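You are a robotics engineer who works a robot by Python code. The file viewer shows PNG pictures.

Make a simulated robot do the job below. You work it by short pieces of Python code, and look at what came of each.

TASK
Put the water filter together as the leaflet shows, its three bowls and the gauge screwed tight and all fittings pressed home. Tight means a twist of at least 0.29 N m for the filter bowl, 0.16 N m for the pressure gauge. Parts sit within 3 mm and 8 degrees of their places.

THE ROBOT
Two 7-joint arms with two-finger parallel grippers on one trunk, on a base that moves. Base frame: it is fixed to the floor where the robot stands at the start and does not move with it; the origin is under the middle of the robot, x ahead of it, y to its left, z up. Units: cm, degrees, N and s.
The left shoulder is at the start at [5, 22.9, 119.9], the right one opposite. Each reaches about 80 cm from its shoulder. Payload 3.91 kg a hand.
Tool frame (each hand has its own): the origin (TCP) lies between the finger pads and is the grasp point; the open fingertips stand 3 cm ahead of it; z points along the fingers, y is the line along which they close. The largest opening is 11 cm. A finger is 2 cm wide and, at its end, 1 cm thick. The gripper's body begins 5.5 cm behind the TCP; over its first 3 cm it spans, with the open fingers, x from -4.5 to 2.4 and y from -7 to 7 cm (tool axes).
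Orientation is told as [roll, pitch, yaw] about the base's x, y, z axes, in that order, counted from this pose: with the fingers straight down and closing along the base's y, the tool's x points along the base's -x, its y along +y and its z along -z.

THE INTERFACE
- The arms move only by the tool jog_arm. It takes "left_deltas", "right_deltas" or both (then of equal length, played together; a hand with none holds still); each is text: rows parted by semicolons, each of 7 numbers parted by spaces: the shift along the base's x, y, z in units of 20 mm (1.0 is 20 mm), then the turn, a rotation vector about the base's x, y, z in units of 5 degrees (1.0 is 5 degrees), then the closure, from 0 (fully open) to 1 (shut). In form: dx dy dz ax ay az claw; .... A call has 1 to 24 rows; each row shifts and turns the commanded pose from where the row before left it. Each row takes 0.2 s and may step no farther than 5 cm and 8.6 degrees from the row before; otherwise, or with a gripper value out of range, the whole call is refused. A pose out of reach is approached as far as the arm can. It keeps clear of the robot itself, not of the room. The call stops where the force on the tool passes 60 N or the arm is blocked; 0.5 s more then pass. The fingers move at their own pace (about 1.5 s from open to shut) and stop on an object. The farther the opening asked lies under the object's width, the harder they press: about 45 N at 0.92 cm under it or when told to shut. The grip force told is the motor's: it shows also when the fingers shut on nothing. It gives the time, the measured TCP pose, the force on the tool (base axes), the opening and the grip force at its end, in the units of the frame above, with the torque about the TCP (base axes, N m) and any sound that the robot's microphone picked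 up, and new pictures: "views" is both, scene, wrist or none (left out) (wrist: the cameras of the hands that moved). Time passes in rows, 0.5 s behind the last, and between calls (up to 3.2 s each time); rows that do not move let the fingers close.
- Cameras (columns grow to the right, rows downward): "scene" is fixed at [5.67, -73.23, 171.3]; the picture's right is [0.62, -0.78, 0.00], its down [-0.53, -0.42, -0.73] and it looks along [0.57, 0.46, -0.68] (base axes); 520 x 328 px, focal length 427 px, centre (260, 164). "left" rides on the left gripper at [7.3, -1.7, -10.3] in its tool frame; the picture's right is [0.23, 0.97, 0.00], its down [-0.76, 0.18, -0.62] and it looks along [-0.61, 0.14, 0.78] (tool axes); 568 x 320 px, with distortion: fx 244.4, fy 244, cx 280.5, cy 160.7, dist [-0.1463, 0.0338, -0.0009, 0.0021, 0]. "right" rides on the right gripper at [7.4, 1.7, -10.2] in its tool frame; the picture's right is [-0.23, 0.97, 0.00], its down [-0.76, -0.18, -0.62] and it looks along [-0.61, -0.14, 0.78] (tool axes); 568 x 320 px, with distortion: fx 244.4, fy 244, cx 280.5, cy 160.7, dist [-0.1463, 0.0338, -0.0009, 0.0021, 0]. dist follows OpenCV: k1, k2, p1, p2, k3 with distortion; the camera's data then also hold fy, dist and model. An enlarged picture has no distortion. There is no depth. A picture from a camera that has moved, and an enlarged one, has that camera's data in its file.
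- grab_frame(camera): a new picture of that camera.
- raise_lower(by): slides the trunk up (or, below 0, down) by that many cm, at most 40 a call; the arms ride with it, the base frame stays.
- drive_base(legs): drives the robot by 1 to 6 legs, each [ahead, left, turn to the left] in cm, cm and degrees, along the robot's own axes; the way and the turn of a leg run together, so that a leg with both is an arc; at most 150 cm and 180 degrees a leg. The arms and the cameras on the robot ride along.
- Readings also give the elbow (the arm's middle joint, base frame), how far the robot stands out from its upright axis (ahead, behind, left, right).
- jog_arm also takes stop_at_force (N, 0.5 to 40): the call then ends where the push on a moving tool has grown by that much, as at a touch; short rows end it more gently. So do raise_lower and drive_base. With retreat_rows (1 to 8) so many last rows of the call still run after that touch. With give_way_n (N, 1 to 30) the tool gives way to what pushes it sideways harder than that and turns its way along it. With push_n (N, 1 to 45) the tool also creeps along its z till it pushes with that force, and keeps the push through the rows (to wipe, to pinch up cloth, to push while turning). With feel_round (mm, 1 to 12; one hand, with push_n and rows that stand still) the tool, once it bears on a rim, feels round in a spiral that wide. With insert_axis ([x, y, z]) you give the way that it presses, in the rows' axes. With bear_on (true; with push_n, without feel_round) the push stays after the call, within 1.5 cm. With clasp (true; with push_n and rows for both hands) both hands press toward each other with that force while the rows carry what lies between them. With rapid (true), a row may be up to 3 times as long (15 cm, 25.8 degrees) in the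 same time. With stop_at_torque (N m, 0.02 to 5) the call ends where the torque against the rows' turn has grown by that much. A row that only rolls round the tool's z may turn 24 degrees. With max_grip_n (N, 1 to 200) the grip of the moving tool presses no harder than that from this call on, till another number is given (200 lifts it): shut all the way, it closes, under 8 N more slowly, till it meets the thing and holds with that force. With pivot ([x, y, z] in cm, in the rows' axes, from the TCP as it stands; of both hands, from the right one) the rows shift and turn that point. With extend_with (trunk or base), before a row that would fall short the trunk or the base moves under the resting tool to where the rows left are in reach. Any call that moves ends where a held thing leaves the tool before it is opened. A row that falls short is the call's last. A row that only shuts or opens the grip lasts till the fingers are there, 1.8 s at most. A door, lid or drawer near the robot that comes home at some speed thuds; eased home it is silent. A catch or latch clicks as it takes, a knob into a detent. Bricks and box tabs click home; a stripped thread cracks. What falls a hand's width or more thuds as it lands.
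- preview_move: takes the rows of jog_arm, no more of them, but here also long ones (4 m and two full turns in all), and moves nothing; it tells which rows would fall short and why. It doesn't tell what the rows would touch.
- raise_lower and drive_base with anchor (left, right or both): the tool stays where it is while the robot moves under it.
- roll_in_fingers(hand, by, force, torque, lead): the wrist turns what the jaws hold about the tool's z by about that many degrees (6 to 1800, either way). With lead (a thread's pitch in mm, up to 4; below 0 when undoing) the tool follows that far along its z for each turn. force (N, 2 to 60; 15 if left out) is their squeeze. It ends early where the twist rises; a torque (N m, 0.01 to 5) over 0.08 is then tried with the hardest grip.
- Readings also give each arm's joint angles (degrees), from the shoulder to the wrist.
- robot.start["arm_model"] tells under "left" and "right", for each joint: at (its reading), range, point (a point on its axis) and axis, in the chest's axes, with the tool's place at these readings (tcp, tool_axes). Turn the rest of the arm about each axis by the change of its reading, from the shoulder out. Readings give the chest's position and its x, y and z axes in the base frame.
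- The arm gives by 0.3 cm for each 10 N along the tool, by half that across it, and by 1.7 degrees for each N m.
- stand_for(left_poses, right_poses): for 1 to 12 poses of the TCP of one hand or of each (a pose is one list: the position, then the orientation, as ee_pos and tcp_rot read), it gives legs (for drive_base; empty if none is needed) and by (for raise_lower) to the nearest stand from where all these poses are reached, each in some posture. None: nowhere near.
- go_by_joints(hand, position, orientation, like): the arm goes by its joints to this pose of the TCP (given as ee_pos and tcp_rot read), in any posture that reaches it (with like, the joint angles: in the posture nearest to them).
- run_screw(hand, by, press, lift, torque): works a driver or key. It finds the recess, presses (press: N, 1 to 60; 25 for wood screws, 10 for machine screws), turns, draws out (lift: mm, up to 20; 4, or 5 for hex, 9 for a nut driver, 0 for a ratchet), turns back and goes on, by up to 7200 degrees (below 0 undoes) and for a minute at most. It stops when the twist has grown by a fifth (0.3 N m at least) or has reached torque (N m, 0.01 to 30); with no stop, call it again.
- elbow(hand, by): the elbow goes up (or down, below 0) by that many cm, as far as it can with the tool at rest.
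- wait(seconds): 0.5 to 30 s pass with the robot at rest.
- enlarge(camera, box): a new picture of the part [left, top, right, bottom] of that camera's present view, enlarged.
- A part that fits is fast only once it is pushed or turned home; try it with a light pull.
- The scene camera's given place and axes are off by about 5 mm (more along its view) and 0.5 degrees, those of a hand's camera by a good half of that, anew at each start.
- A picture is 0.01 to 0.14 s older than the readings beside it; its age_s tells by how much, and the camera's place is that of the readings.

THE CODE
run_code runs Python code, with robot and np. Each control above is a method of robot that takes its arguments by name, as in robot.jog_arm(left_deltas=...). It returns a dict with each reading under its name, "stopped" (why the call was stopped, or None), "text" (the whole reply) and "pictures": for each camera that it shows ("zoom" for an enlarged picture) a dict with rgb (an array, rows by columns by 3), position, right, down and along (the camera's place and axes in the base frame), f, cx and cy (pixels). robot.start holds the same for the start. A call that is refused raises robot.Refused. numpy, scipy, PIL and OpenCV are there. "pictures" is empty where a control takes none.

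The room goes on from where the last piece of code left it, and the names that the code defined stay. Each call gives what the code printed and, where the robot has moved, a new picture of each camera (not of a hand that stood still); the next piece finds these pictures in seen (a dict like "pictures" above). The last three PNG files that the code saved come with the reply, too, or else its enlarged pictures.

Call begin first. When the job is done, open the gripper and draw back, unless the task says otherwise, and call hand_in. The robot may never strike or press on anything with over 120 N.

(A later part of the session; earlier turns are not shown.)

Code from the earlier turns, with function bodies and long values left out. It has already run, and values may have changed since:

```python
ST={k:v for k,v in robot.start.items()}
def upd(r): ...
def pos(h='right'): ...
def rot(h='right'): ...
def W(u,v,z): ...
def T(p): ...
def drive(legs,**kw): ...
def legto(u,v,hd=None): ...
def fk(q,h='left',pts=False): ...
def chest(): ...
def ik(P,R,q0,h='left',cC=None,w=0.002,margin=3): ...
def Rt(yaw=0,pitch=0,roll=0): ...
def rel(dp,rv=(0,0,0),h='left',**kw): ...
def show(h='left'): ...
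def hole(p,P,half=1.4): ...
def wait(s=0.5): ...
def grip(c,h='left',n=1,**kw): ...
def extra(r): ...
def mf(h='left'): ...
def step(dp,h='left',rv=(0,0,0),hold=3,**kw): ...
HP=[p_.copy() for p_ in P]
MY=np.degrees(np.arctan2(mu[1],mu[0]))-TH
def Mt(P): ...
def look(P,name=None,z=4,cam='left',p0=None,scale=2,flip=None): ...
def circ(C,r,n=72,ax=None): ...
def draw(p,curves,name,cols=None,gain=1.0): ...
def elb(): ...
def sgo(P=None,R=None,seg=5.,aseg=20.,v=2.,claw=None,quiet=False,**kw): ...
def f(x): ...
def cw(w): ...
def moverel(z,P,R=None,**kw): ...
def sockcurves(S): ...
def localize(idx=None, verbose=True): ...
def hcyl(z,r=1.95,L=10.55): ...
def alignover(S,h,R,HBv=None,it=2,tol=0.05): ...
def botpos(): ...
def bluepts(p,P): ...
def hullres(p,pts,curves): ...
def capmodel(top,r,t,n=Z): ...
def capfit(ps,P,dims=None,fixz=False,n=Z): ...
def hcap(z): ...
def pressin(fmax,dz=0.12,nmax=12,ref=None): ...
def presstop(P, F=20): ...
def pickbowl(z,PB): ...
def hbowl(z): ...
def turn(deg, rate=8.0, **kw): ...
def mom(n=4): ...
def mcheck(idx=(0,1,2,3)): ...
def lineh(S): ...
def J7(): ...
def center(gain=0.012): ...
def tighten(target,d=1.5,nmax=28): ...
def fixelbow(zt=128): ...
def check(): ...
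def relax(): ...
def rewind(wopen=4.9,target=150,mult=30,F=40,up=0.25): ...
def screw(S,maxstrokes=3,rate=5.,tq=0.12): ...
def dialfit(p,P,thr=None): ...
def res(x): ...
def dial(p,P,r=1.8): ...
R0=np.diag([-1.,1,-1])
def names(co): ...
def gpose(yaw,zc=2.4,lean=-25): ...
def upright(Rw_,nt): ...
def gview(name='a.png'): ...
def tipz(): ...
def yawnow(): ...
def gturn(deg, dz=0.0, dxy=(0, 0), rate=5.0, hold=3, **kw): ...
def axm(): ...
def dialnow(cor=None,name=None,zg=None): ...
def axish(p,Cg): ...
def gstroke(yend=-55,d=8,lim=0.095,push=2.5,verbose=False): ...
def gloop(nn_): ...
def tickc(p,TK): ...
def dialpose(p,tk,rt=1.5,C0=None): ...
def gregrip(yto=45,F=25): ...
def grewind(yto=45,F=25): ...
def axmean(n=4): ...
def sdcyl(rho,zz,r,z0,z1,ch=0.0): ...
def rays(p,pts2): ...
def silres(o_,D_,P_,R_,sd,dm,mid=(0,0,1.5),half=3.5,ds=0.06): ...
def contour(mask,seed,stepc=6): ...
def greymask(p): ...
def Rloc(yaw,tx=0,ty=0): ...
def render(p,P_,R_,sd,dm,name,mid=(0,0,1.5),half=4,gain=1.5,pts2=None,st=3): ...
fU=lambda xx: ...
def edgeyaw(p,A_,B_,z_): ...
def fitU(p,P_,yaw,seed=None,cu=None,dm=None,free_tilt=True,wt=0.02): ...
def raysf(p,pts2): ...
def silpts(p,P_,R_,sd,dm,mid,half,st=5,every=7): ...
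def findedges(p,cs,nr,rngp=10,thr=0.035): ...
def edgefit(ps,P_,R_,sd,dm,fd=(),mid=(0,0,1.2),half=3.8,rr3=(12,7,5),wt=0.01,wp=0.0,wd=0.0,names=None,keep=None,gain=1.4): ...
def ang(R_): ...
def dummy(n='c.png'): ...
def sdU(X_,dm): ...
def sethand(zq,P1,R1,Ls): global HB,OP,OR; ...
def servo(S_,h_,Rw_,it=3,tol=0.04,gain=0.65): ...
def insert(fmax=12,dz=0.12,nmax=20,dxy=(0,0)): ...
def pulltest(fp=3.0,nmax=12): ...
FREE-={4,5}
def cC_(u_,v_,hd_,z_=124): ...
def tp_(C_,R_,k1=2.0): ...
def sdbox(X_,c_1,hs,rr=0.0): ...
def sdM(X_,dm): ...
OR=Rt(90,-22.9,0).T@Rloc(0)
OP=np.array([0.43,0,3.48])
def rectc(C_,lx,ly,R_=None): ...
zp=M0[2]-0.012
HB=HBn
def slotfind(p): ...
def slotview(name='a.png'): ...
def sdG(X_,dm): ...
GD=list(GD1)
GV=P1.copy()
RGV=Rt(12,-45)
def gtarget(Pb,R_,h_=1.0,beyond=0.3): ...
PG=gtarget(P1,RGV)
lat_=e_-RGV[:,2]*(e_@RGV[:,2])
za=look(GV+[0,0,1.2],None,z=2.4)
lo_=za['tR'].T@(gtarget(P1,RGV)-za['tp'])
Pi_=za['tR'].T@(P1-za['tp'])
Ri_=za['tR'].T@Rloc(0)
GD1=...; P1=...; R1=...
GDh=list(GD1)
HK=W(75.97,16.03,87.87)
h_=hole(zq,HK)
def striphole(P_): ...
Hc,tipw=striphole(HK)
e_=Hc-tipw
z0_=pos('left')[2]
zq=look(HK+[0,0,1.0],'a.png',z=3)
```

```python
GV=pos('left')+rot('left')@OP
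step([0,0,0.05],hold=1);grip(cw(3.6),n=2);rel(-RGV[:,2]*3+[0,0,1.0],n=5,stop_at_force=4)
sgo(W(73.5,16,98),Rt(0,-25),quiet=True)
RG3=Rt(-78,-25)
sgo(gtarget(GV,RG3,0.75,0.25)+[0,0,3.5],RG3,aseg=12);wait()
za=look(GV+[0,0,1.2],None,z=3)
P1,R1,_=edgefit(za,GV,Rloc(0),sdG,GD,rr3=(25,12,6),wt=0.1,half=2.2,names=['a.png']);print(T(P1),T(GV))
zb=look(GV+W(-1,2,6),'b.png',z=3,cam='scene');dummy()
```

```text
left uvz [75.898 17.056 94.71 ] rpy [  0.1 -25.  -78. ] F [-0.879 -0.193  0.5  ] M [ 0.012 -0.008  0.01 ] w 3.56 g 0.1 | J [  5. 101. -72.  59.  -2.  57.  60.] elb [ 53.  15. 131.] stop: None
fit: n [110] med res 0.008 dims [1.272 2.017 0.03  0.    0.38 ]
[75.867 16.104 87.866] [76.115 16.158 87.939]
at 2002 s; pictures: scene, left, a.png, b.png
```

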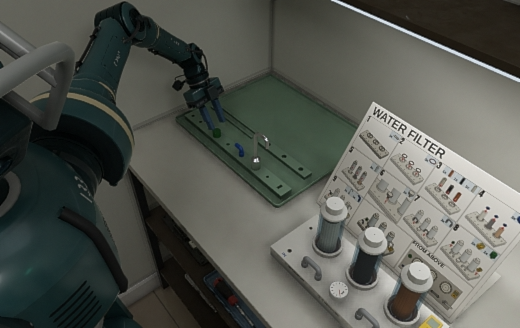

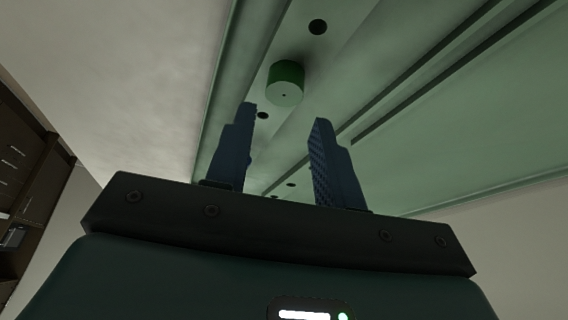

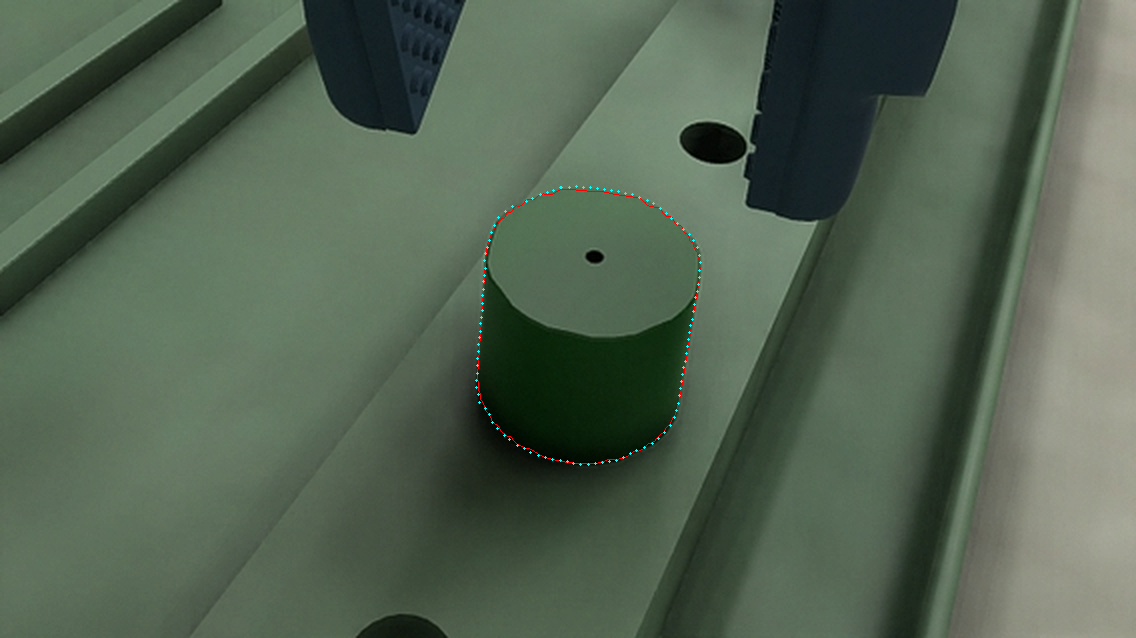

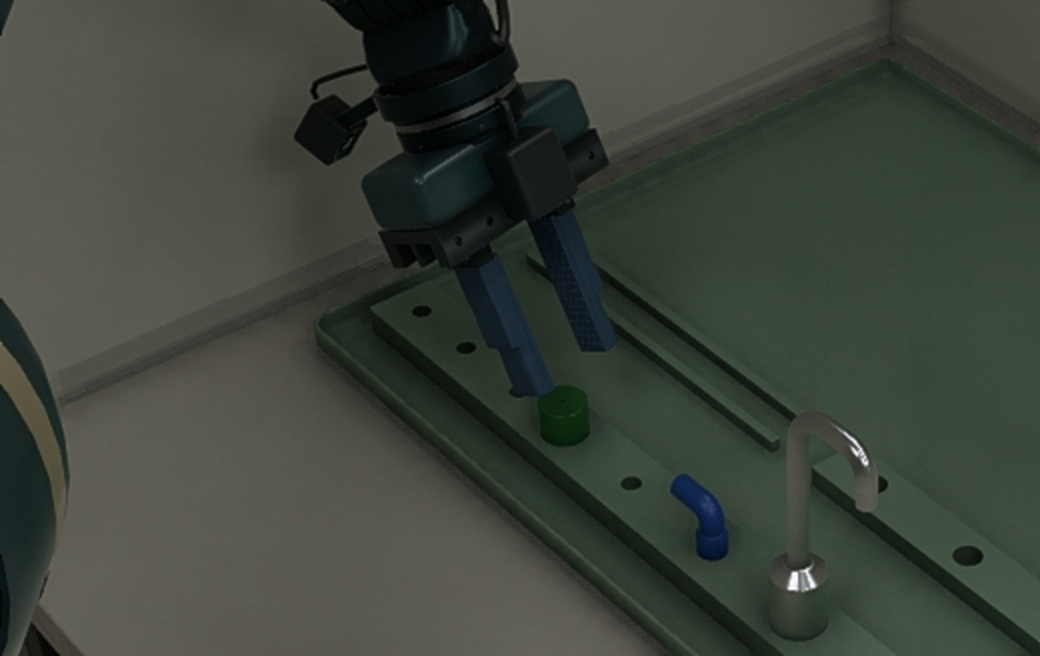

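```python
GV=P1.copy();PG=gtarget(GV,RG3,0.8,0.25);e_=PG-za['tp'];print(T(e_))
rel([e_[0]*.85,e_[1]*.85,0],n=1);rel([0,0,e_[2]],n=8,stop_at_force=3);wait();show()
za=look(GV+[0,0,1.2],None,z=2.8)
P1,R1,_=edgefit(za,P1,Rloc(0),sdG,GD,rr3=(20,10,5),wt=0.1,half=2.2,names=['a.png'])
lo_=za['tR'].T@(gtarget(P1,RG3,0.8,0.25)-za['tp']);print('off',lo_)
assert np.linalg.norm(lo_)<0.4
if abs(lo_[1])>0.08: rel(za['tR'][:,1]*lo_[1]*0.7,n=1)
grip(1.0,n=2,max_grip_n=20);step([0,0,0]);show();print(mf())
assert 2.2<ST['left_width']<2.7
Pi_=za['tR'].T@(P1-za['tp']);Pi_[1]=0;Ri_=za['tR'].T@Rloc(0)
rel([0,0,1.8],n=7,stop_at_force=8);rel([0,0,3],n=3);wait();show()
zq=look(pos('left')+rot('left')@np.array([0.3,0,3.3]),None,z=3.5)
P1,R1,GD1=edgefit(zq,zq['tp']+zq['tR']@Pi_,zq['tR']@Ri_,sdG,GDh,rr3=(15,8,5),wt=0.05,half=2.4,mid=(0,0,.6),names=['b.png'])
print(Pi_,zq['tR'].T@(P1-zq['tp']),ang(R1));sethand(zq,P1,R1,GDh[3]);dummy()
q_=np.array(ST['left_joint angles'])
for P_ in (W(66,12,99),W(66,-5,99),W(67,-18,99),HP[7]+[0,0,5]):
    q_,e1_,el_=ik(P_,RG3,q_);print(T(P_),q_.round(),round(e1_,2),el_.round())
```

```text
[-0.222  0.058 -3.253]
left uvz [75.69  17.164 91.35 ] rpy [  0.  -25.  -77.9] F [-0.393 -1.008  1.1  ] M [-0.005 -0.022  0.02 ] w 3.56 g 0.1 | J [  5.  96. -72.  55.  -2.  56.  58.] elb [ 54.  15. 128.] stop: None
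fit: n [113] med res 0.006 dims [1.272 2.017 0.03  0.    0.38 ]
off [-0.083  0.002 -0.016]
left uvz [75.69  17.164 91.35 ] rpy [  0.  -25.  -77.9] F [ 1.236 -0.035 -0.1  ] M [-0.006  0.029 -0.01 ] w 2.45 g 17.1 | J [  5.  96. -72.  55.  -2.  56.  58.] elb [ 54.  15. 128.] stop: None
[-0.009  0.039  0.05 ]
left uvz [75.5   17.142 96.41 ] rpy [  0.  -25.  -77.8] F [-0.434  0.109 -0.5  ] M [ 0.012 -0.008 -0.03 ] w 2.45 g 17.4 | J [  5. 104. -73.  61.  -1.  57.  60.] elb [ 53.  14. 132.] stop: None
fit: n [135] med res 0.006 dims [1.272 2.017 0.03  1.268 0.384]
[0.48  0.    3.604] [0.44  0.026 3.654] [-0.023  0.561  0.051]
[66. 12. 99.] [ 13. 122. -85.  96.   5.  41.  53.] 0.0 [ 48.  14. 141.]
[66. -5. 99.] [ -7. 126. -54. 118.   7.  18.  68.] 0.0 [ 52.   9. 143.]
[ 67. -18.  99.] [-31. 133. -21. 121.  17.   7.  79.] 0.0 [ 58.   1. 143.]
[ 72.337 -28.546  94.508] [-58. 144.   2. 101.  24.   8.  86.] 0.0 [ 62.  -9. 138.]
at 2010 s; pictures: scene, left, a.png, b.png
```

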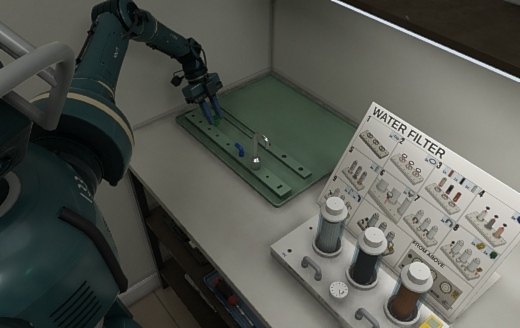

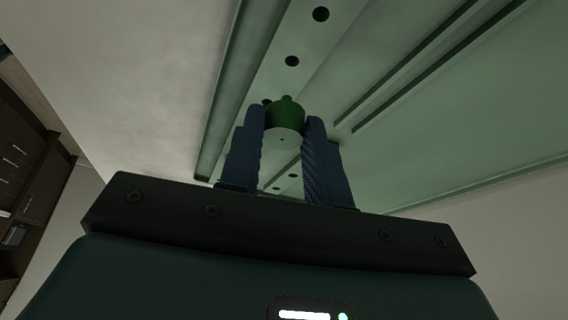

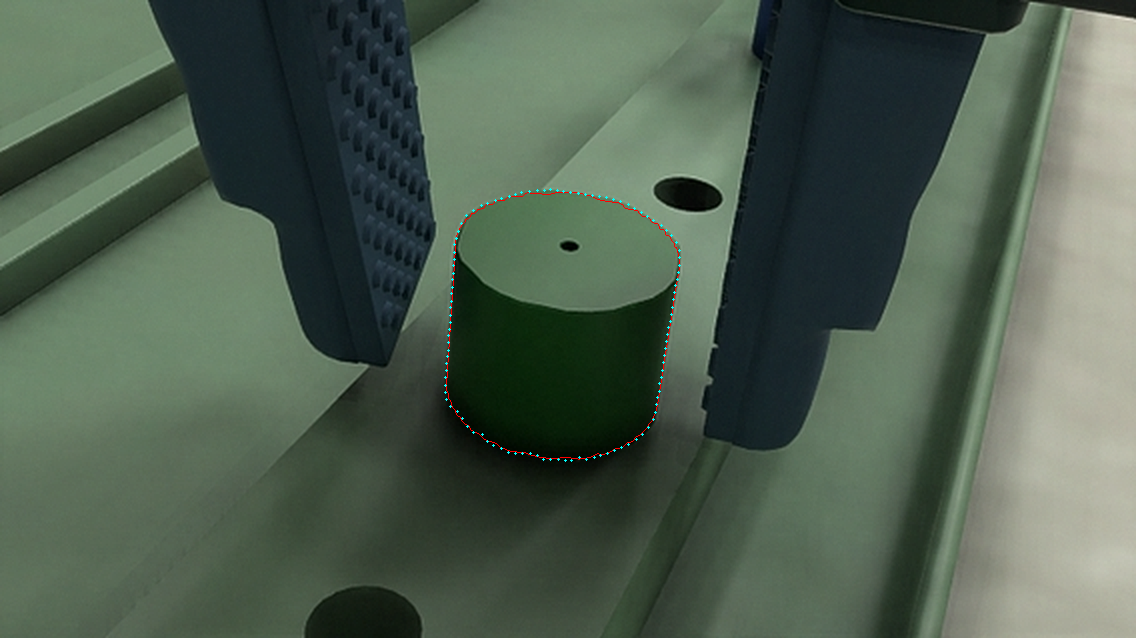

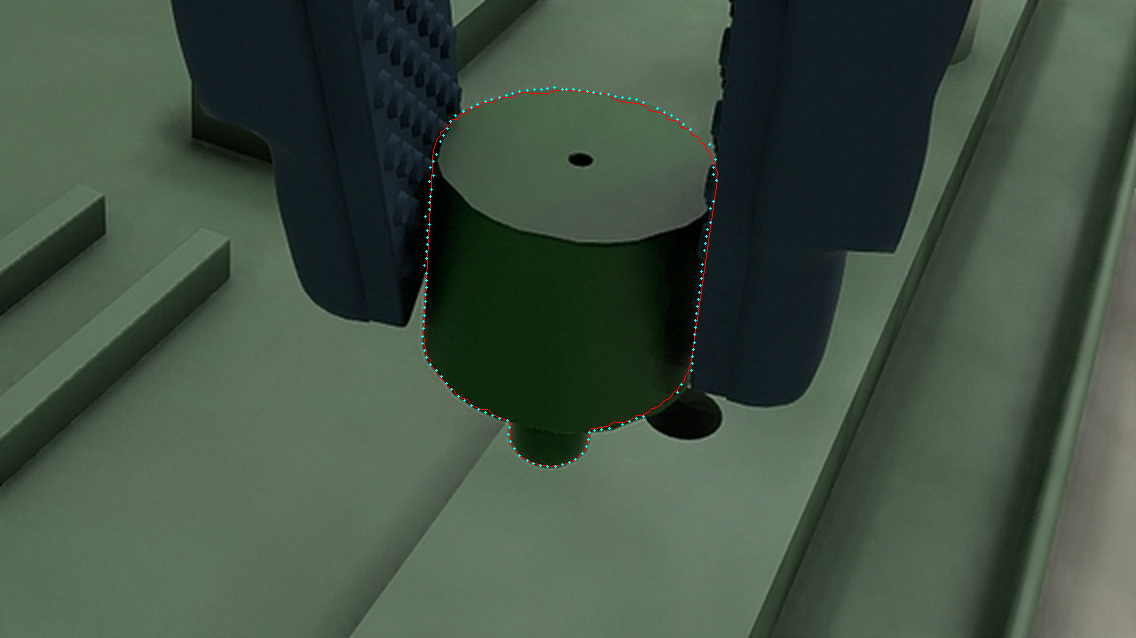

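```python
sgo(W(67,12,99),RG3)
fixelbow(127)
sgo(W(66,-5,99),RG3)
sgo(W(67,-18,99),RG3)
fixelbow(125)
sgo(HP[7]+W(0,2.0,3.0)-RG3@HB,RG3);wait()
zq=look(HP[7]+[0,0,2],'a.png',z=2.2)
zb=look(HP[7]+W(0,2,8),'b.png',z=3,cam='scene');dummy()
```

```text
left uvz [67.02  12.217 98.98 ] rpy [  0.2 -25.  -78.4] F [-0.391 -0.086 -0.1  ] M [ 0.035  0.028 -0.04 ] w 2.45 g 17.2 | J [ 11. 121. -83.  94.   6.  42.  52.] elb [ 49.  14. 141.] stop: None
left uvz [67.014 12.246 99.03 ] rpy [  0.1 -25.  -78.4] F [-0.486  0.815 -0.5  ] M [0.008 0.012 0.02 ] w 2.45 g 17.7 | J [  86.  126. -108.   94.  -62.   62.   98.] elb [ 38.  22. 127.] stop: None
left uvz [66.102 -5.309 98.8  ] rpy [  0.4 -24.9 -77.8] F [-0.152 -0.238 -0.1  ] M [-0.026  0.025 -0.01 ] w 2.45 g 17.5 | J [  76.  115. -102.  119.  -78.   46.  136.] elb [ 43.  20. 128.] stop: None
left uvz [ 66.819 -17.93   99.14 ] rpy [ -0.2 -25.2 -78.3] F [-0.119  0.076 -0.3  ] M [0.027 0.016 0.   ] w 2.45 g 17.3 | J [ 74.  95. -95. 121. -94.  47. 166.] elb [ 52.  15. 126.] stop: None
left uvz [ 72.324 -25.597  97.07 ] rpy [  0.2 -24.9 -77.9] F [ 0.152  0.238 -0.3  ] M [ 0.046 -0.021  0.   ] w 2.45 g 17.2 | J [ 74.  77. -94. 105. -95.  47. 170.] elb [ 59.   9. 124.] stop: None
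at 2025 s; pictures: scene, left, a.png, b.png
```

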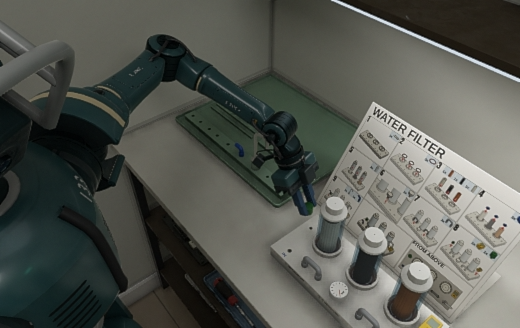

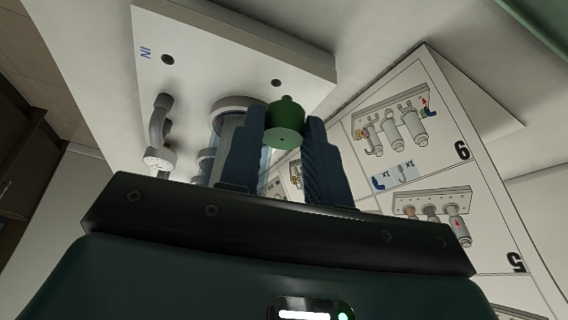

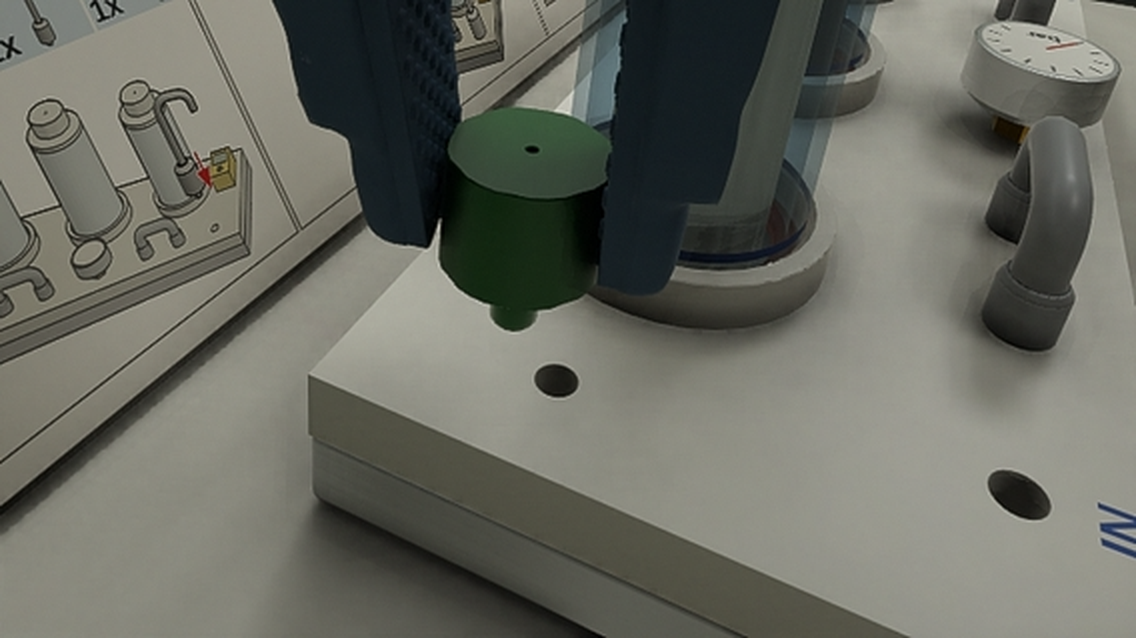

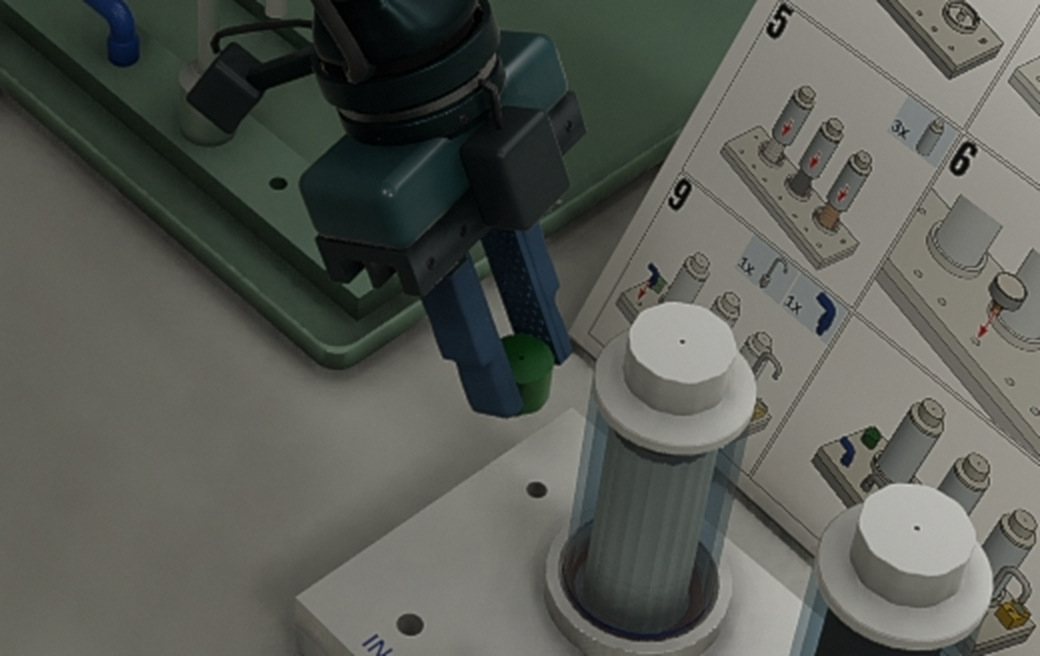

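```python
r_s=upd(robot.elbow(hand='left',by=7.));extra(r_s);show()
cor,p0,n_=localize();zq=cor(look(pos('left')+rot('left')@np.array([0.3,0,3.3]),None,z=3.5))
P1,R1,_=edgefit(zq,zq['tp']+zq['tR']@OP,zq['tR']@OR,sdG,GDh,rr3=(8,5),wt=0.05,half=2.4,mid=(0,0,.6));print(zq['tR'].T@(P1-zq['tp']),ang(R1));sethand(zq,P1,R1,GDh[3])
RW=upright(RG3,OR[:,2]);print(ang(RW@R0))
cor,p0=servo(HP[7]+W(0,1.2,0),0.9,RW,it=1)
rel([0,0,-1.4],n=14,stop_at_force=2)
for i_ in range(5):
    step([0,0,-0.05],hold=4);print(mf())
    if mf()[2]>1.2:break
cor,p0,n_=localize();tipw=p0['tp']+p0['tR']@HB;print('tip by model',Mt(tipw));show()
zt_=cor(look(tipw+[0,0,0.5],None,z=6))
draw(zt_,[circ(tipw,0.31),circ(tipw+[0,0,0.08],0.39),circ(HP[7],0.42)],'a.png',gain=1.6);dummy()
```

```text
left uvz [ 72.328 -25.432  97.06 ] rpy [  0.2 -24.8 -78. ] F [-0.955 -0.312  0.4  ] M [-0.008 -0.012  0.01 ] w 2.45 g 17.4 | J [ 116.   70. -146.  105.  -84.   33.  170.] elb [ 60.   6. 130.] stop: None
loc [0, 7] [ 0.093 -0.084  0.051] [-0.022  0.041  0.067] cost 1.6
fit: n [138] med res 0.008 dims [1.272 2.017 0.03  1.268 0.384]
[0.426 0.025 3.667] [-0.021  0.746  0.127]
[  0.911 -24.985 -78.385]
  n 2 err [-0.314 -0.66  -1.979] [-0.119 -0.718 -0.243]
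  n 1 err [ 0.082  0.076 -0.036] [ 0.212 -0.411  0.315]
  >> stopped in row 12 (left hand): the force on the tool changed by as much as was asked; the commanded pose now lies on the row's line, as far along as the tool got
STOPPED: stopped in row 12 (left hand): the force on the tool changed by as much as was asked; the commanded pose now lies on the row's line, as far along as the tool got
[-0.066  0.16   2.24 ]
loc [0] [ 0.135 -0.058  0.028] [-0.015 -0.012  0.025] cost 1.1
tip by model [ 8.363 17.91  -0.03 ]
left uvz [ 71.88  -26.094  94.21 ] rpy [  0.6 -25.3 -78.5] F [0.457 0.715 3.1  ] M [0.01  0.002 0.01 ] w 2.45 g 17.6 | J [ 111.   66. -146.  104.  -86.   27.  172.] elb [ 61.   4. 130.] stop: None
at 2032 s; pictures: scene, left, a.png
```

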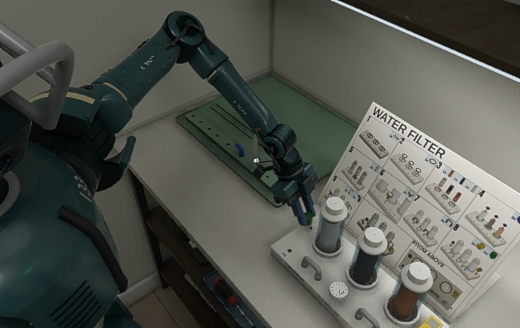

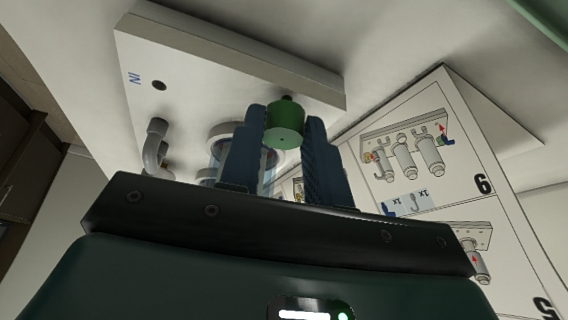

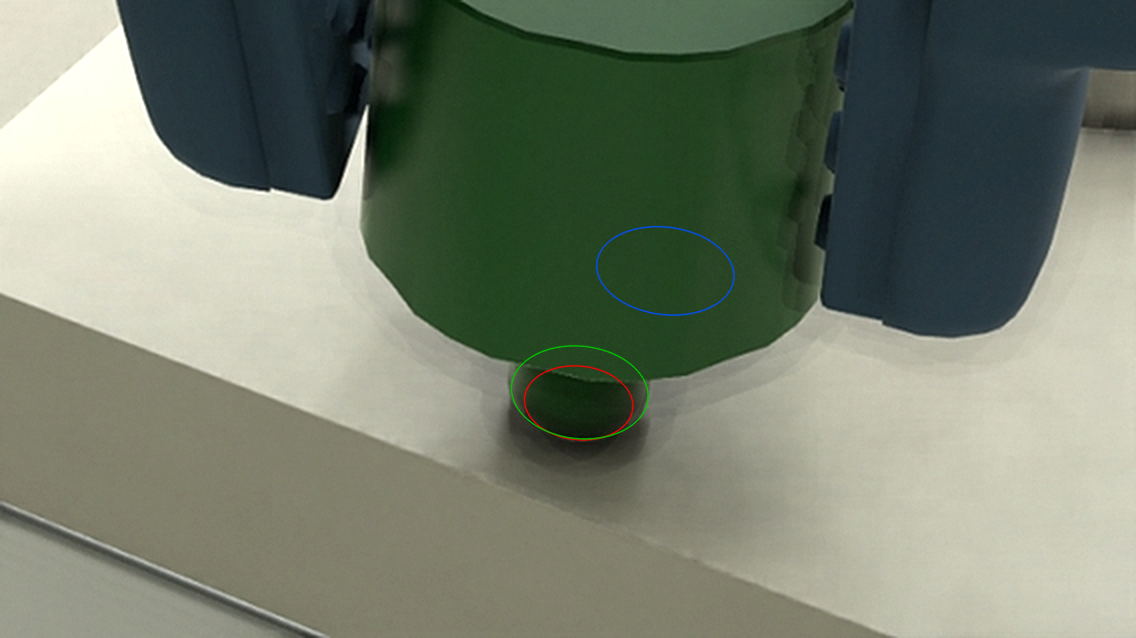

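```python
rel(W(0,1.0,3.0),n=4);wait()
q00=np.array([74,77,-94,105,-95,47,160.])
Pg_=HP[7]-RW@HB
for v_,hd_ in ((-23.4,-40),(-30,-40),(-36,-40),(-42,-40),(-30,-30),(-36,-30)):
    q_,e1_,el_=ik(Pg_,RW,q00,cC=cC_(15,v_,hd_,125));print((v_,hd_),q_.round(),round(e1_,2),el_.round())
show()
```

```text
(-23.4, -40) [  27.   67.  -38.  105. -108.   62.  169.] 0.01 [ 57.   7. 114.]
(-30, -40) [ 72.  84. -96. 108. -93.  43. 164.] 0.0 [ 57.   5. 123.]
(-36, -40) [ 71.  93. -98. 108. -86.  41. 151.] 0.0 [ 54.   2. 125.]
(-42, -40) [  73.  100. -101.  106.  -77.   41.  137.] 0.0 [ 51.  -2. 126.]
(-30, -30) [ 73.  68. -94. 100. -93.  48. 162.] 0.0 [ 56.   5. 121.]
(-36, -30) [ 72.  77. -94. 102. -88.  47. 153.] 0.0 [ 53.   3. 122.]
left uvz [ 71.965 -25.082  97.29 ] rpy [  0.5 -25.3 -78.5] F [-0.272 -0.162 -0.2  ] M [-0.041  0.001 -0.01 ] w 2.45 g 17.5 | J [ 113.   73. -140.  107.  -87.   36.  170.] elb [ 60.   7. 129.] stop: None
at 2034 s; pictures: scene, left
```

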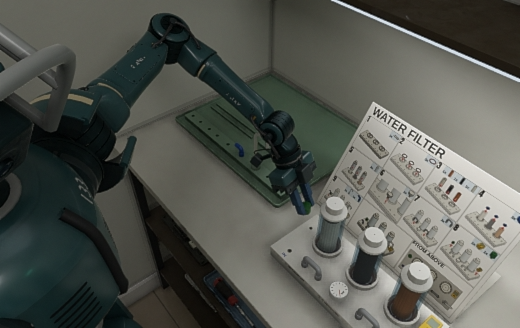

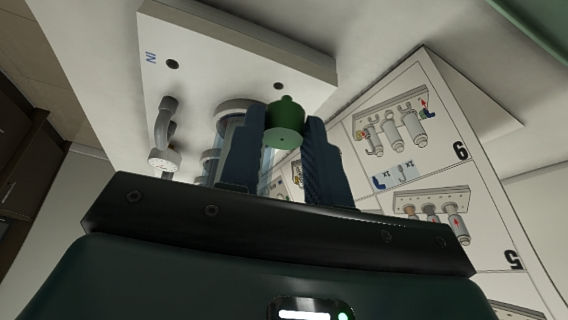

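```python
rel(W(-1.5,1.5,1.0),n=3)
drive([legto(15,-36.5)],anchor='left');show()
if elb()[2]>128:
    r_s=upd(robot.elbow(hand='left',by=float(125-elb()[2])));extra(r_s);show()
sgo(HP[7]+W(0,0.6,2.0)-RW@HB,RW);wait()
cor,p0=servo(HP[7],0.9,RW,it=2)
def holeview(i1,rs,name='a.png'):
    cor,p0,n_=localize(verbose=False);tipw=p0['tp']+p0['tR']@HB
    zt_=cor(look(HP[i1]+[0,0,0.5],None,z=6));h_=hole(zt_,HP[i1])
    print('n',n_,'tip',Mt(tipw),'hole',None if h_ is None else (Mt(h_[0]),round(h_[1],3),round(h_[2],3)),'nominal',Mt(HP[i1]),'axis',np.degrees(T(p0['tR']@OR[:,2])[:2]))
    draw(zt_,[circ(tipw,rs-0.08),circ(tipw+[0,0,0.08],rs),circ(tipw*[1,1,0]+[0,0,zp],rs)],name,gain=1.5);dummy();return h_,tipw
h_,tipw=holeview(7,0.39);show()
```

```text
base [  6.7  -38.56 -52.1 ] uv [ 14.824 -36.222] hd -39.7 chest [ 14.837 -36.188 126.7  ] out [37.8, 29.5, 58.9, 58.4] trunk [-48.7, 1.6]
left uvz [ 70.408 -23.591  98.16 ] rpy [  0.9 -25.  -78.6] F [-0.25 -0.26 -0.2 ] M [-0.068 -0.015  0.05 ] w 2.45 g 17.7 | J [ 111.  106. -128.  112.  -88.   54.  145.] elb [ 48.   5. 123.] stop: None
left uvz [ 71.844 -26.859  96.23 ] rpy [  0.9 -25.  -78.7] F [0.272 0.162 0.7  ] M [ 0.013  0.034 -0.03 ] w 2.45 g 16.9 | J [ 103.   95. -128.  108.  -86.   44.  149.] elb [ 52.   2. 125.] stop: None
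  n 2 err [-0.005 -0.526 -0.987] [ 0.008 -0.069  0.234]
  n 2 err [-0.124 -0.052 -0.101] [ 0.022  0.022 -0.325]
  n 2 err [-0.126 -0.056 -0.001] [-0.023  0.012 -0.33 ]
n 2 tip [ 8.515 16.649  0.89 ] hole (array([ 8.393, 16.586, -0.012]), np.float64(0.432), np.float64(0.002)) nominal [ 8.39  16.593 -0.012] axis [-0.011 -0.024]
left uvz [ 71.98  -27.249  95.25 ] rpy [  1.  -24.9 -78.2] F [ 0.164  0.65  -0.1  ] M [-0.008 -0.012 -0.01 ] w 2.45 g 16.9 | J [ 102.   93. -129.  107.  -87.   41.  150.] elb [ 54.   2. 126.] stop: None
at 2042 s; pictures: scene, right, left, a.png
```

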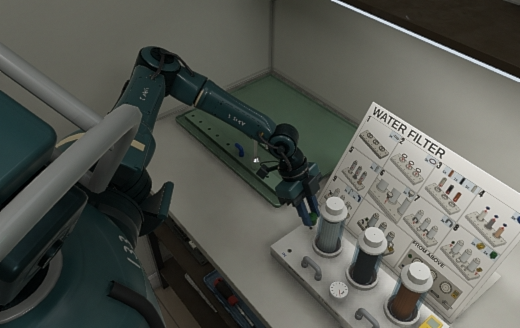

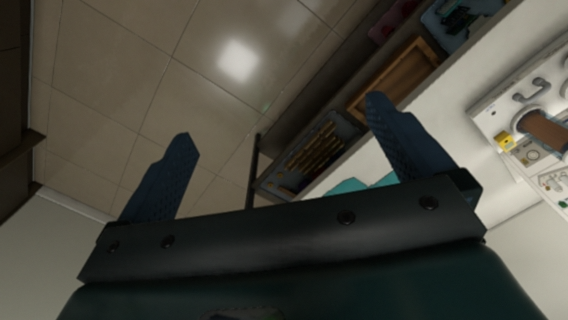

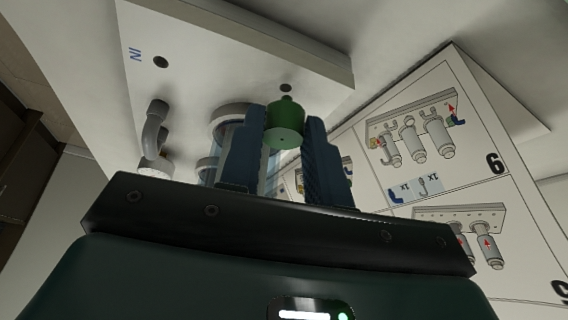

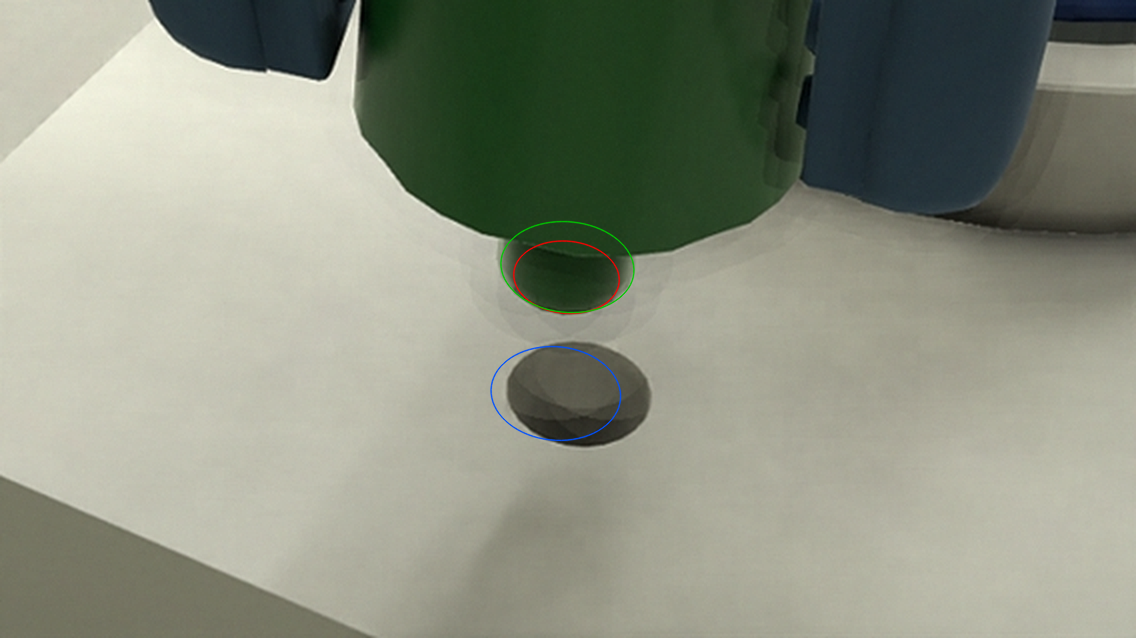

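```python
e_=HP[7]-tipw;rel([e_[0]*.7,e_[1]*.7,0.3-Mt(tipw)[2]],n=3);wait()
h_,tipw=holeview(7,0.39)
e_=HP[7]-tipw
if np.linalg.norm(e_[:2])>0.06:
    rel([e_[0]*.6,e_[1]*.6,0],n=1);wait();h_,tipw=holeview(7,0.39,'b.png')
```

```text
n 1 tip [ 8.305 16.61   0.375] hole None nominal [ 8.39  16.593 -0.012] axis [ 0.004 -0.002]
n 1 tip [ 8.36  16.459  0.294] hole None nominal [ 8.39  16.593 -0.012] axis [-0.032 -0.046]
at 2044 s; pictures: scene, left, a.png, b.png
```

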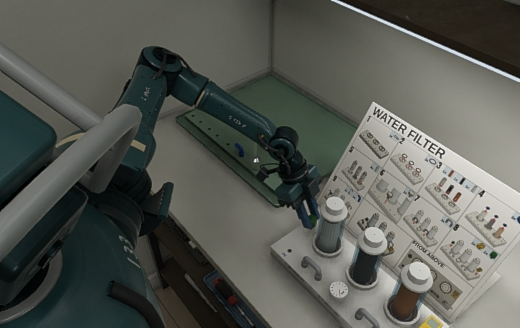

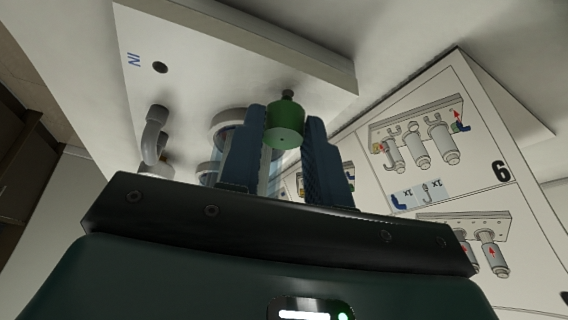

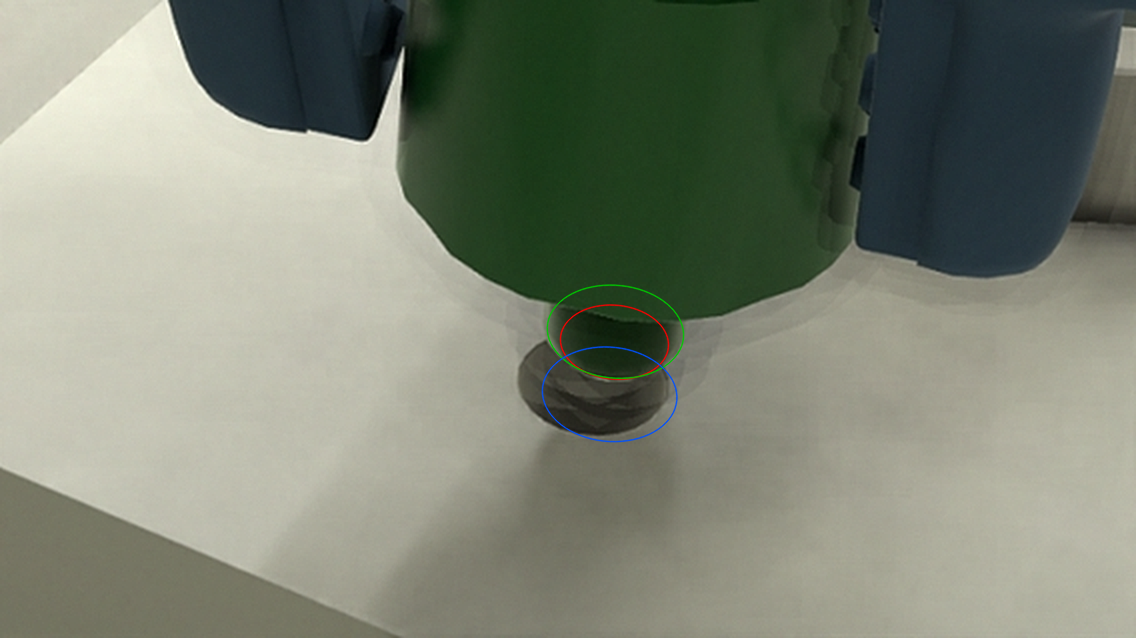

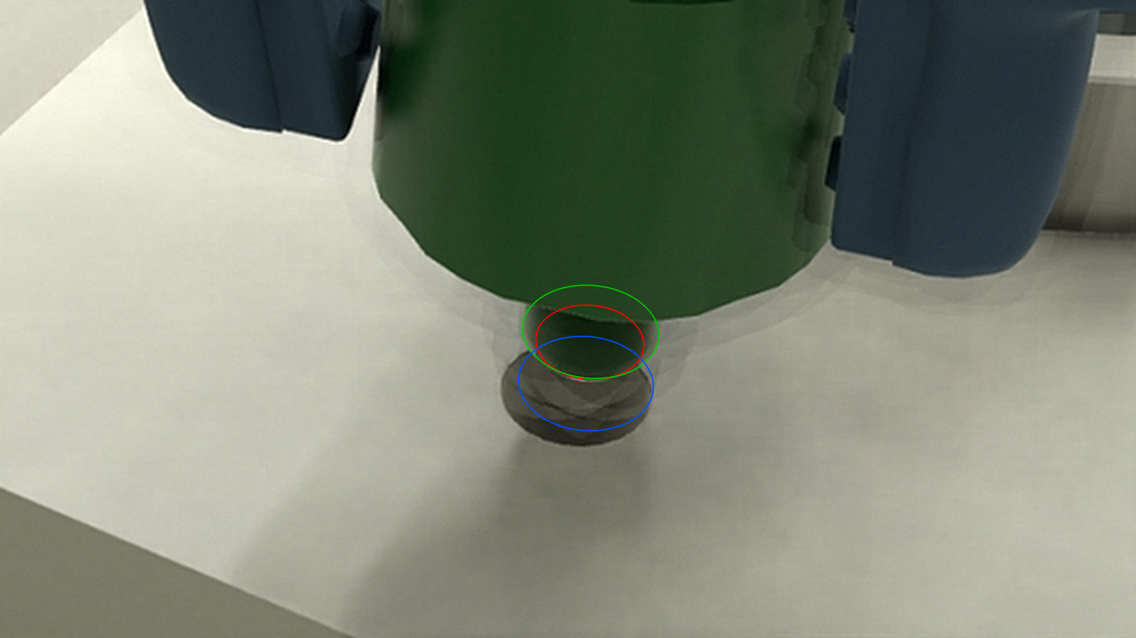

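```python
insert(5,dxy=(0.03,0.06),nmax=20)
h_,tipw=holeview(7,0.39)
```

```text
tip [ 8.274 16.646  0.258] F [-0.117 -0.026 -0.03 ] M [-0.    0.02 -0.01] 
  tip [ 8.261 16.613  0.128] F [ 0.366 -0.175 -0.34 ] M [0.   0.03 0.02] 
  tip [ 8.249 16.713  0.078] F [-0.461  0.513 -0.03 ] M [ 0.   -0.01  0.03] 
  tip [ 8.215 16.649 -0.166] F [ 0.194 -0.695  0.61 ] M [-0.08 -0.03  0.  ] 
  tip [ 8.256 16.649 -0.324] F [-0.109 -2.205  0.7  ] M [-0.12  0.    0.  ] 
  tip [ 8.211 16.576 -0.446] F [ 0.16  -2.965  0.48 ] M [-0.14 -0.    0.  ] 
  tip [ 8.367 16.519 -0.526] F [ 0.151 -2.598  0.17 ] M [-0.15 -0.02  0.  ] 
  tip [ 8.267 16.548 -0.456] F [ 0.791 -2.621  0.41 ] M [-0.11 -0.03 -0.01] 
  tip [ 8.319 16.652 -0.856] F [ 0.103 -2.24   0.59 ] M [-0.13  0.   -0.01] 
  tip [ 8.293 16.623 -0.888] F [ 0.195 -1.258  0.07 ] M [-0.1   0.01  0.02] 
  tip [ 8.172 16.514 -1.038] F [-0.028 -0.989 -0.06 ] M [-0.01  0.02  0.  ] 
  tip [ 8.271 16.619 -1.108] F [ 0.208 -0.804 -0.06 ] M [-0.02  0.01  0.01] 
  tip [ 8.126 16.534 -1.198] F [ 0.073 -0.148 -0.45 ] M [-0.    0.01 -0.01] 
  >> heard: snap
  tip [ 8.415 16.446 -1.338] F [ 2.243 -1.309  1.7  ] M [0.   0.08 0.01] 
  tip [ 8.409 16.445 -1.338] F [ 1.777 -0.49   3.92 ] M [-0.01  0.13  0.03] 
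  tip [ 8.419 16.439 -1.336] F [1.496 0.227 6.09 ] M [0.04 0.13 0.05] 
n 1 tip [ 8.418 16.472 -1.333] hole None nominal [ 8.39  16.593 -0.012] axis [-0.009  0.204]
at 2060 s; pictures: scene, left, a.png
```

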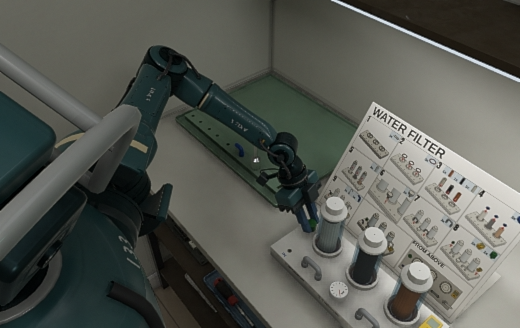

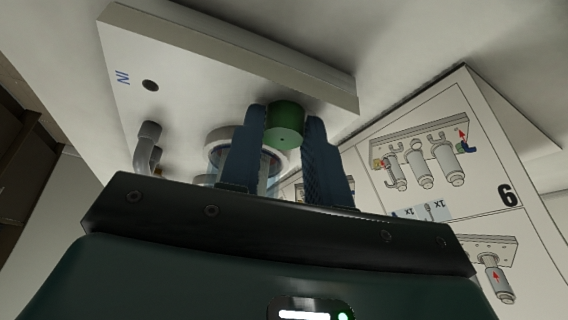

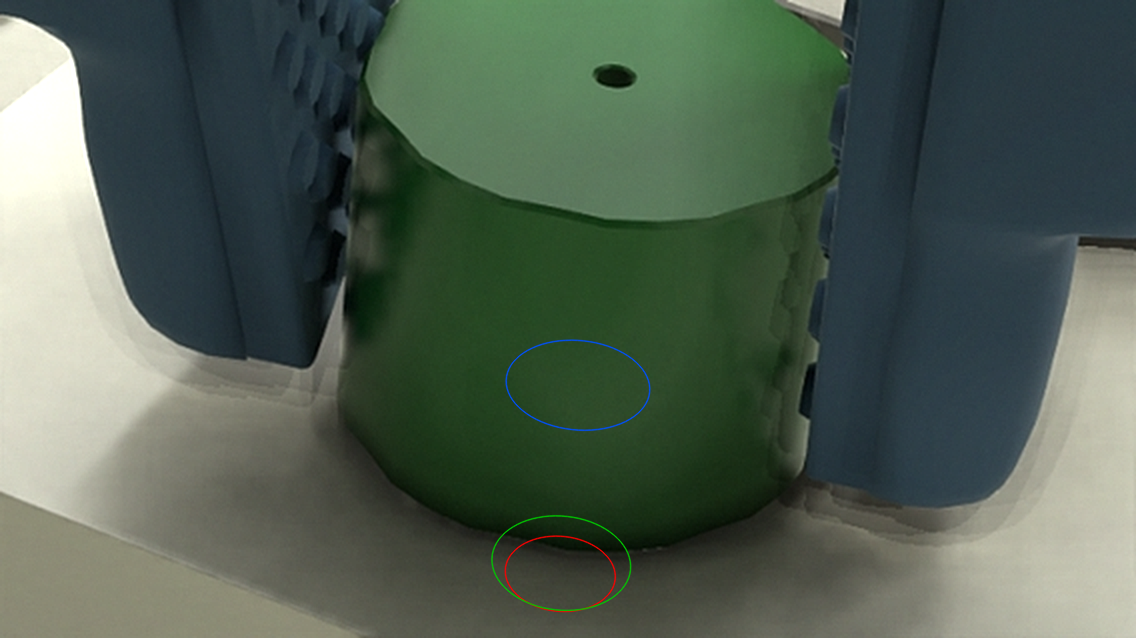

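```python
FREE.discard(7)
insert(13,nmax=6)
ok_=pulltest()
if ok_:
    step([0,0,0.1],hold=1);grip(cw(3.6),n=2);rel(W(0,1.0,4.5),n=6,stop_at_force=5);wait();show()
    cor,p0,n_=localize();zq=cor(look(HP[7]+[0,0,1.0],None,z=3))
    P1,R1,_=edgefit(zq,HP[7],Rloc(MY),sdG,GD,rr3=(10,5),wt=0.05,half=2.2,names=['a.png']);print(Mt(P1),ang(R1))
dummy()
```

```text
tip [ 8.421 16.439 -1.336] F [-1.609  0.568  8.87 ] M [0.02 0.14 0.  ] 
  tip [ 8.42  16.43  -1.344] F [-2.259  1.008 11.   ] M [-0.03  0.14  0.01] 
  tip [ 8.428 16.432 -1.344] F [-2.534  1.511 12.89 ] M [ 0.03  0.13 -0.03] 
  tip [ 8.43  16.424 -1.342] F [-2.675  2.156 14.9  ] M [-0.03  0.11  0.02] 
  pull -1.34 [ 1.454 -0.233  3.53 ]
  pull -1.34 [ 2.266 -1.181  2.1  ]
  pull -1.35 [1.267 0.432 2.67 ]
  pull -1.35 [ 1.171 -0.019  0.13 ]
  pull -1.35 [ 0.901  0.045 -2.6  ]
  pull -1.35 [-1.082 -1.507 -5.81 ]
held [ 8.406 16.434 -1.349] [-0.292  0.489  5.04 ]
left uvz [ 72.012 -26.556  97.46 ] rpy [  0.9 -24.7 -78.2] F [-0.467 -0.205  0.   ] M [-0.01  -0.002  0.   ] w 3.54 g 0.0 | J [ 101.   96. -123.  109.  -87.   47.  150.] elb [ 52.   3. 126.] stop: None
loc [0] [ 0.126  0.011 -0.046] [ 0.004 -0.023  0.019] cost 0.9
fit: n [100] med res 0.007 dims [1.272 2.017 0.03  0.    0.38 ]
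[ 8.42  16.586 -0.018] [ 0.502 -0.153 -0.383]
at 2079 s; pictures: scene, left, a.png
```

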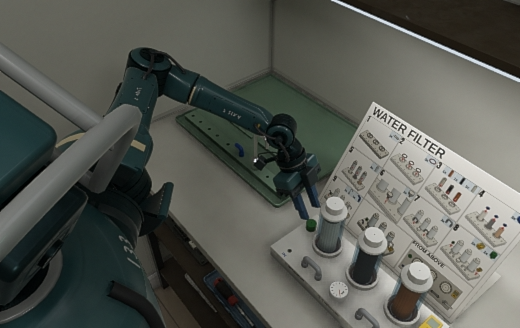

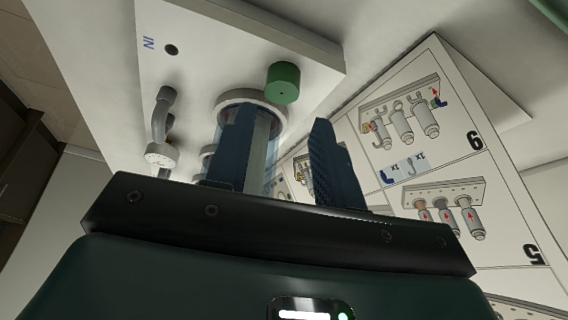

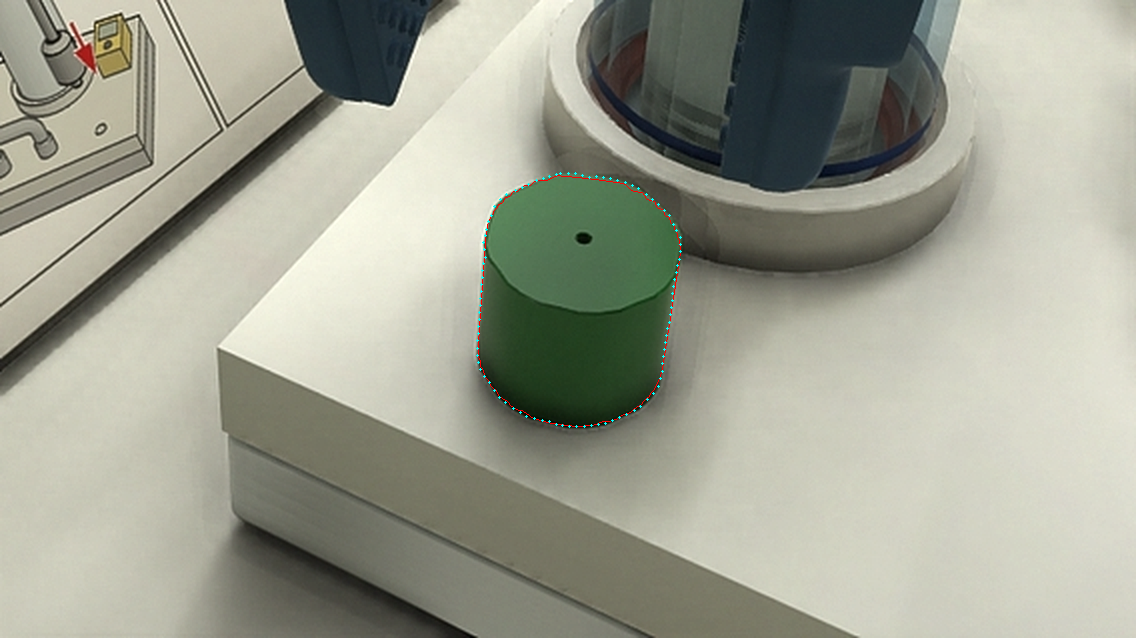

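```python
sgo(W(69,-20,101),RG3,quiet=True)
sgo(W(66,-12,115),Rt(-70,-15))
Pn,Rn=W(68,-10,115),Rt(0,-20)
q_,e1_,el_=ik(Pn,Rn,[80,90,-100,120,70,-70,70.]);print(q_.round(),e1_,el_)
q0_=np.array(ST['left_joint angles']);cc,CC=chest()
for s1 in np.linspace(0,1,6):
    t1_,A1,PP=fk(q0_+(q_-q0_)*s1,'left',True);print(round(s1,1),'tcp',T(cc+CC@t1_).round(),'wrist',T(cc+CC@PP[5]).round(),'elbow',T(cc+CC@PP[3]).round())
```

```text
left uvz [ 66.041 -12.019 114.97 ] rpy [ -0.1 -14.9 -69.4] F [-0.369 -0.184 -0.4  ] M [-0.01  -0.002  0.01 ] w 3.54 g 0.0 | J [ 97. 121. -81. 118. -78.  93. 149.] elb [ 40.   8. 125.] stop: None
[ 90. 124. -77. 126.  84. -86.  42.] 0.0008149389003252971 [ 38.604   8.653 127.186]
0.0 tcp [ 66. -12. 115.] wrist [ 64.  -7. 133.] elbow [ 40.   8. 125.]
0.2 tcp [ 68. -24. 124.] wrist [ 64.  -8. 133.] elbow [ 40.   8. 126.]
0.4 tcp [ 73. -25. 135.] wrist [ 63.  -8. 133.] elbow [ 39.   8. 126.]
0.6 tcp [ 79. -17. 136.] wrist [ 63.  -9. 133.] elbow [ 39.   9. 126.]
0.8 tcp [ 79. -11. 125.] wrist [ 62.  -9. 133.] elbow [ 39.   9. 127.]
1.0 tcp [ 68. -10. 115.] wrist [ 62. -10. 133.] elbow [ 39.   9. 127.]
at 2085 s; pictures: scene, left
```

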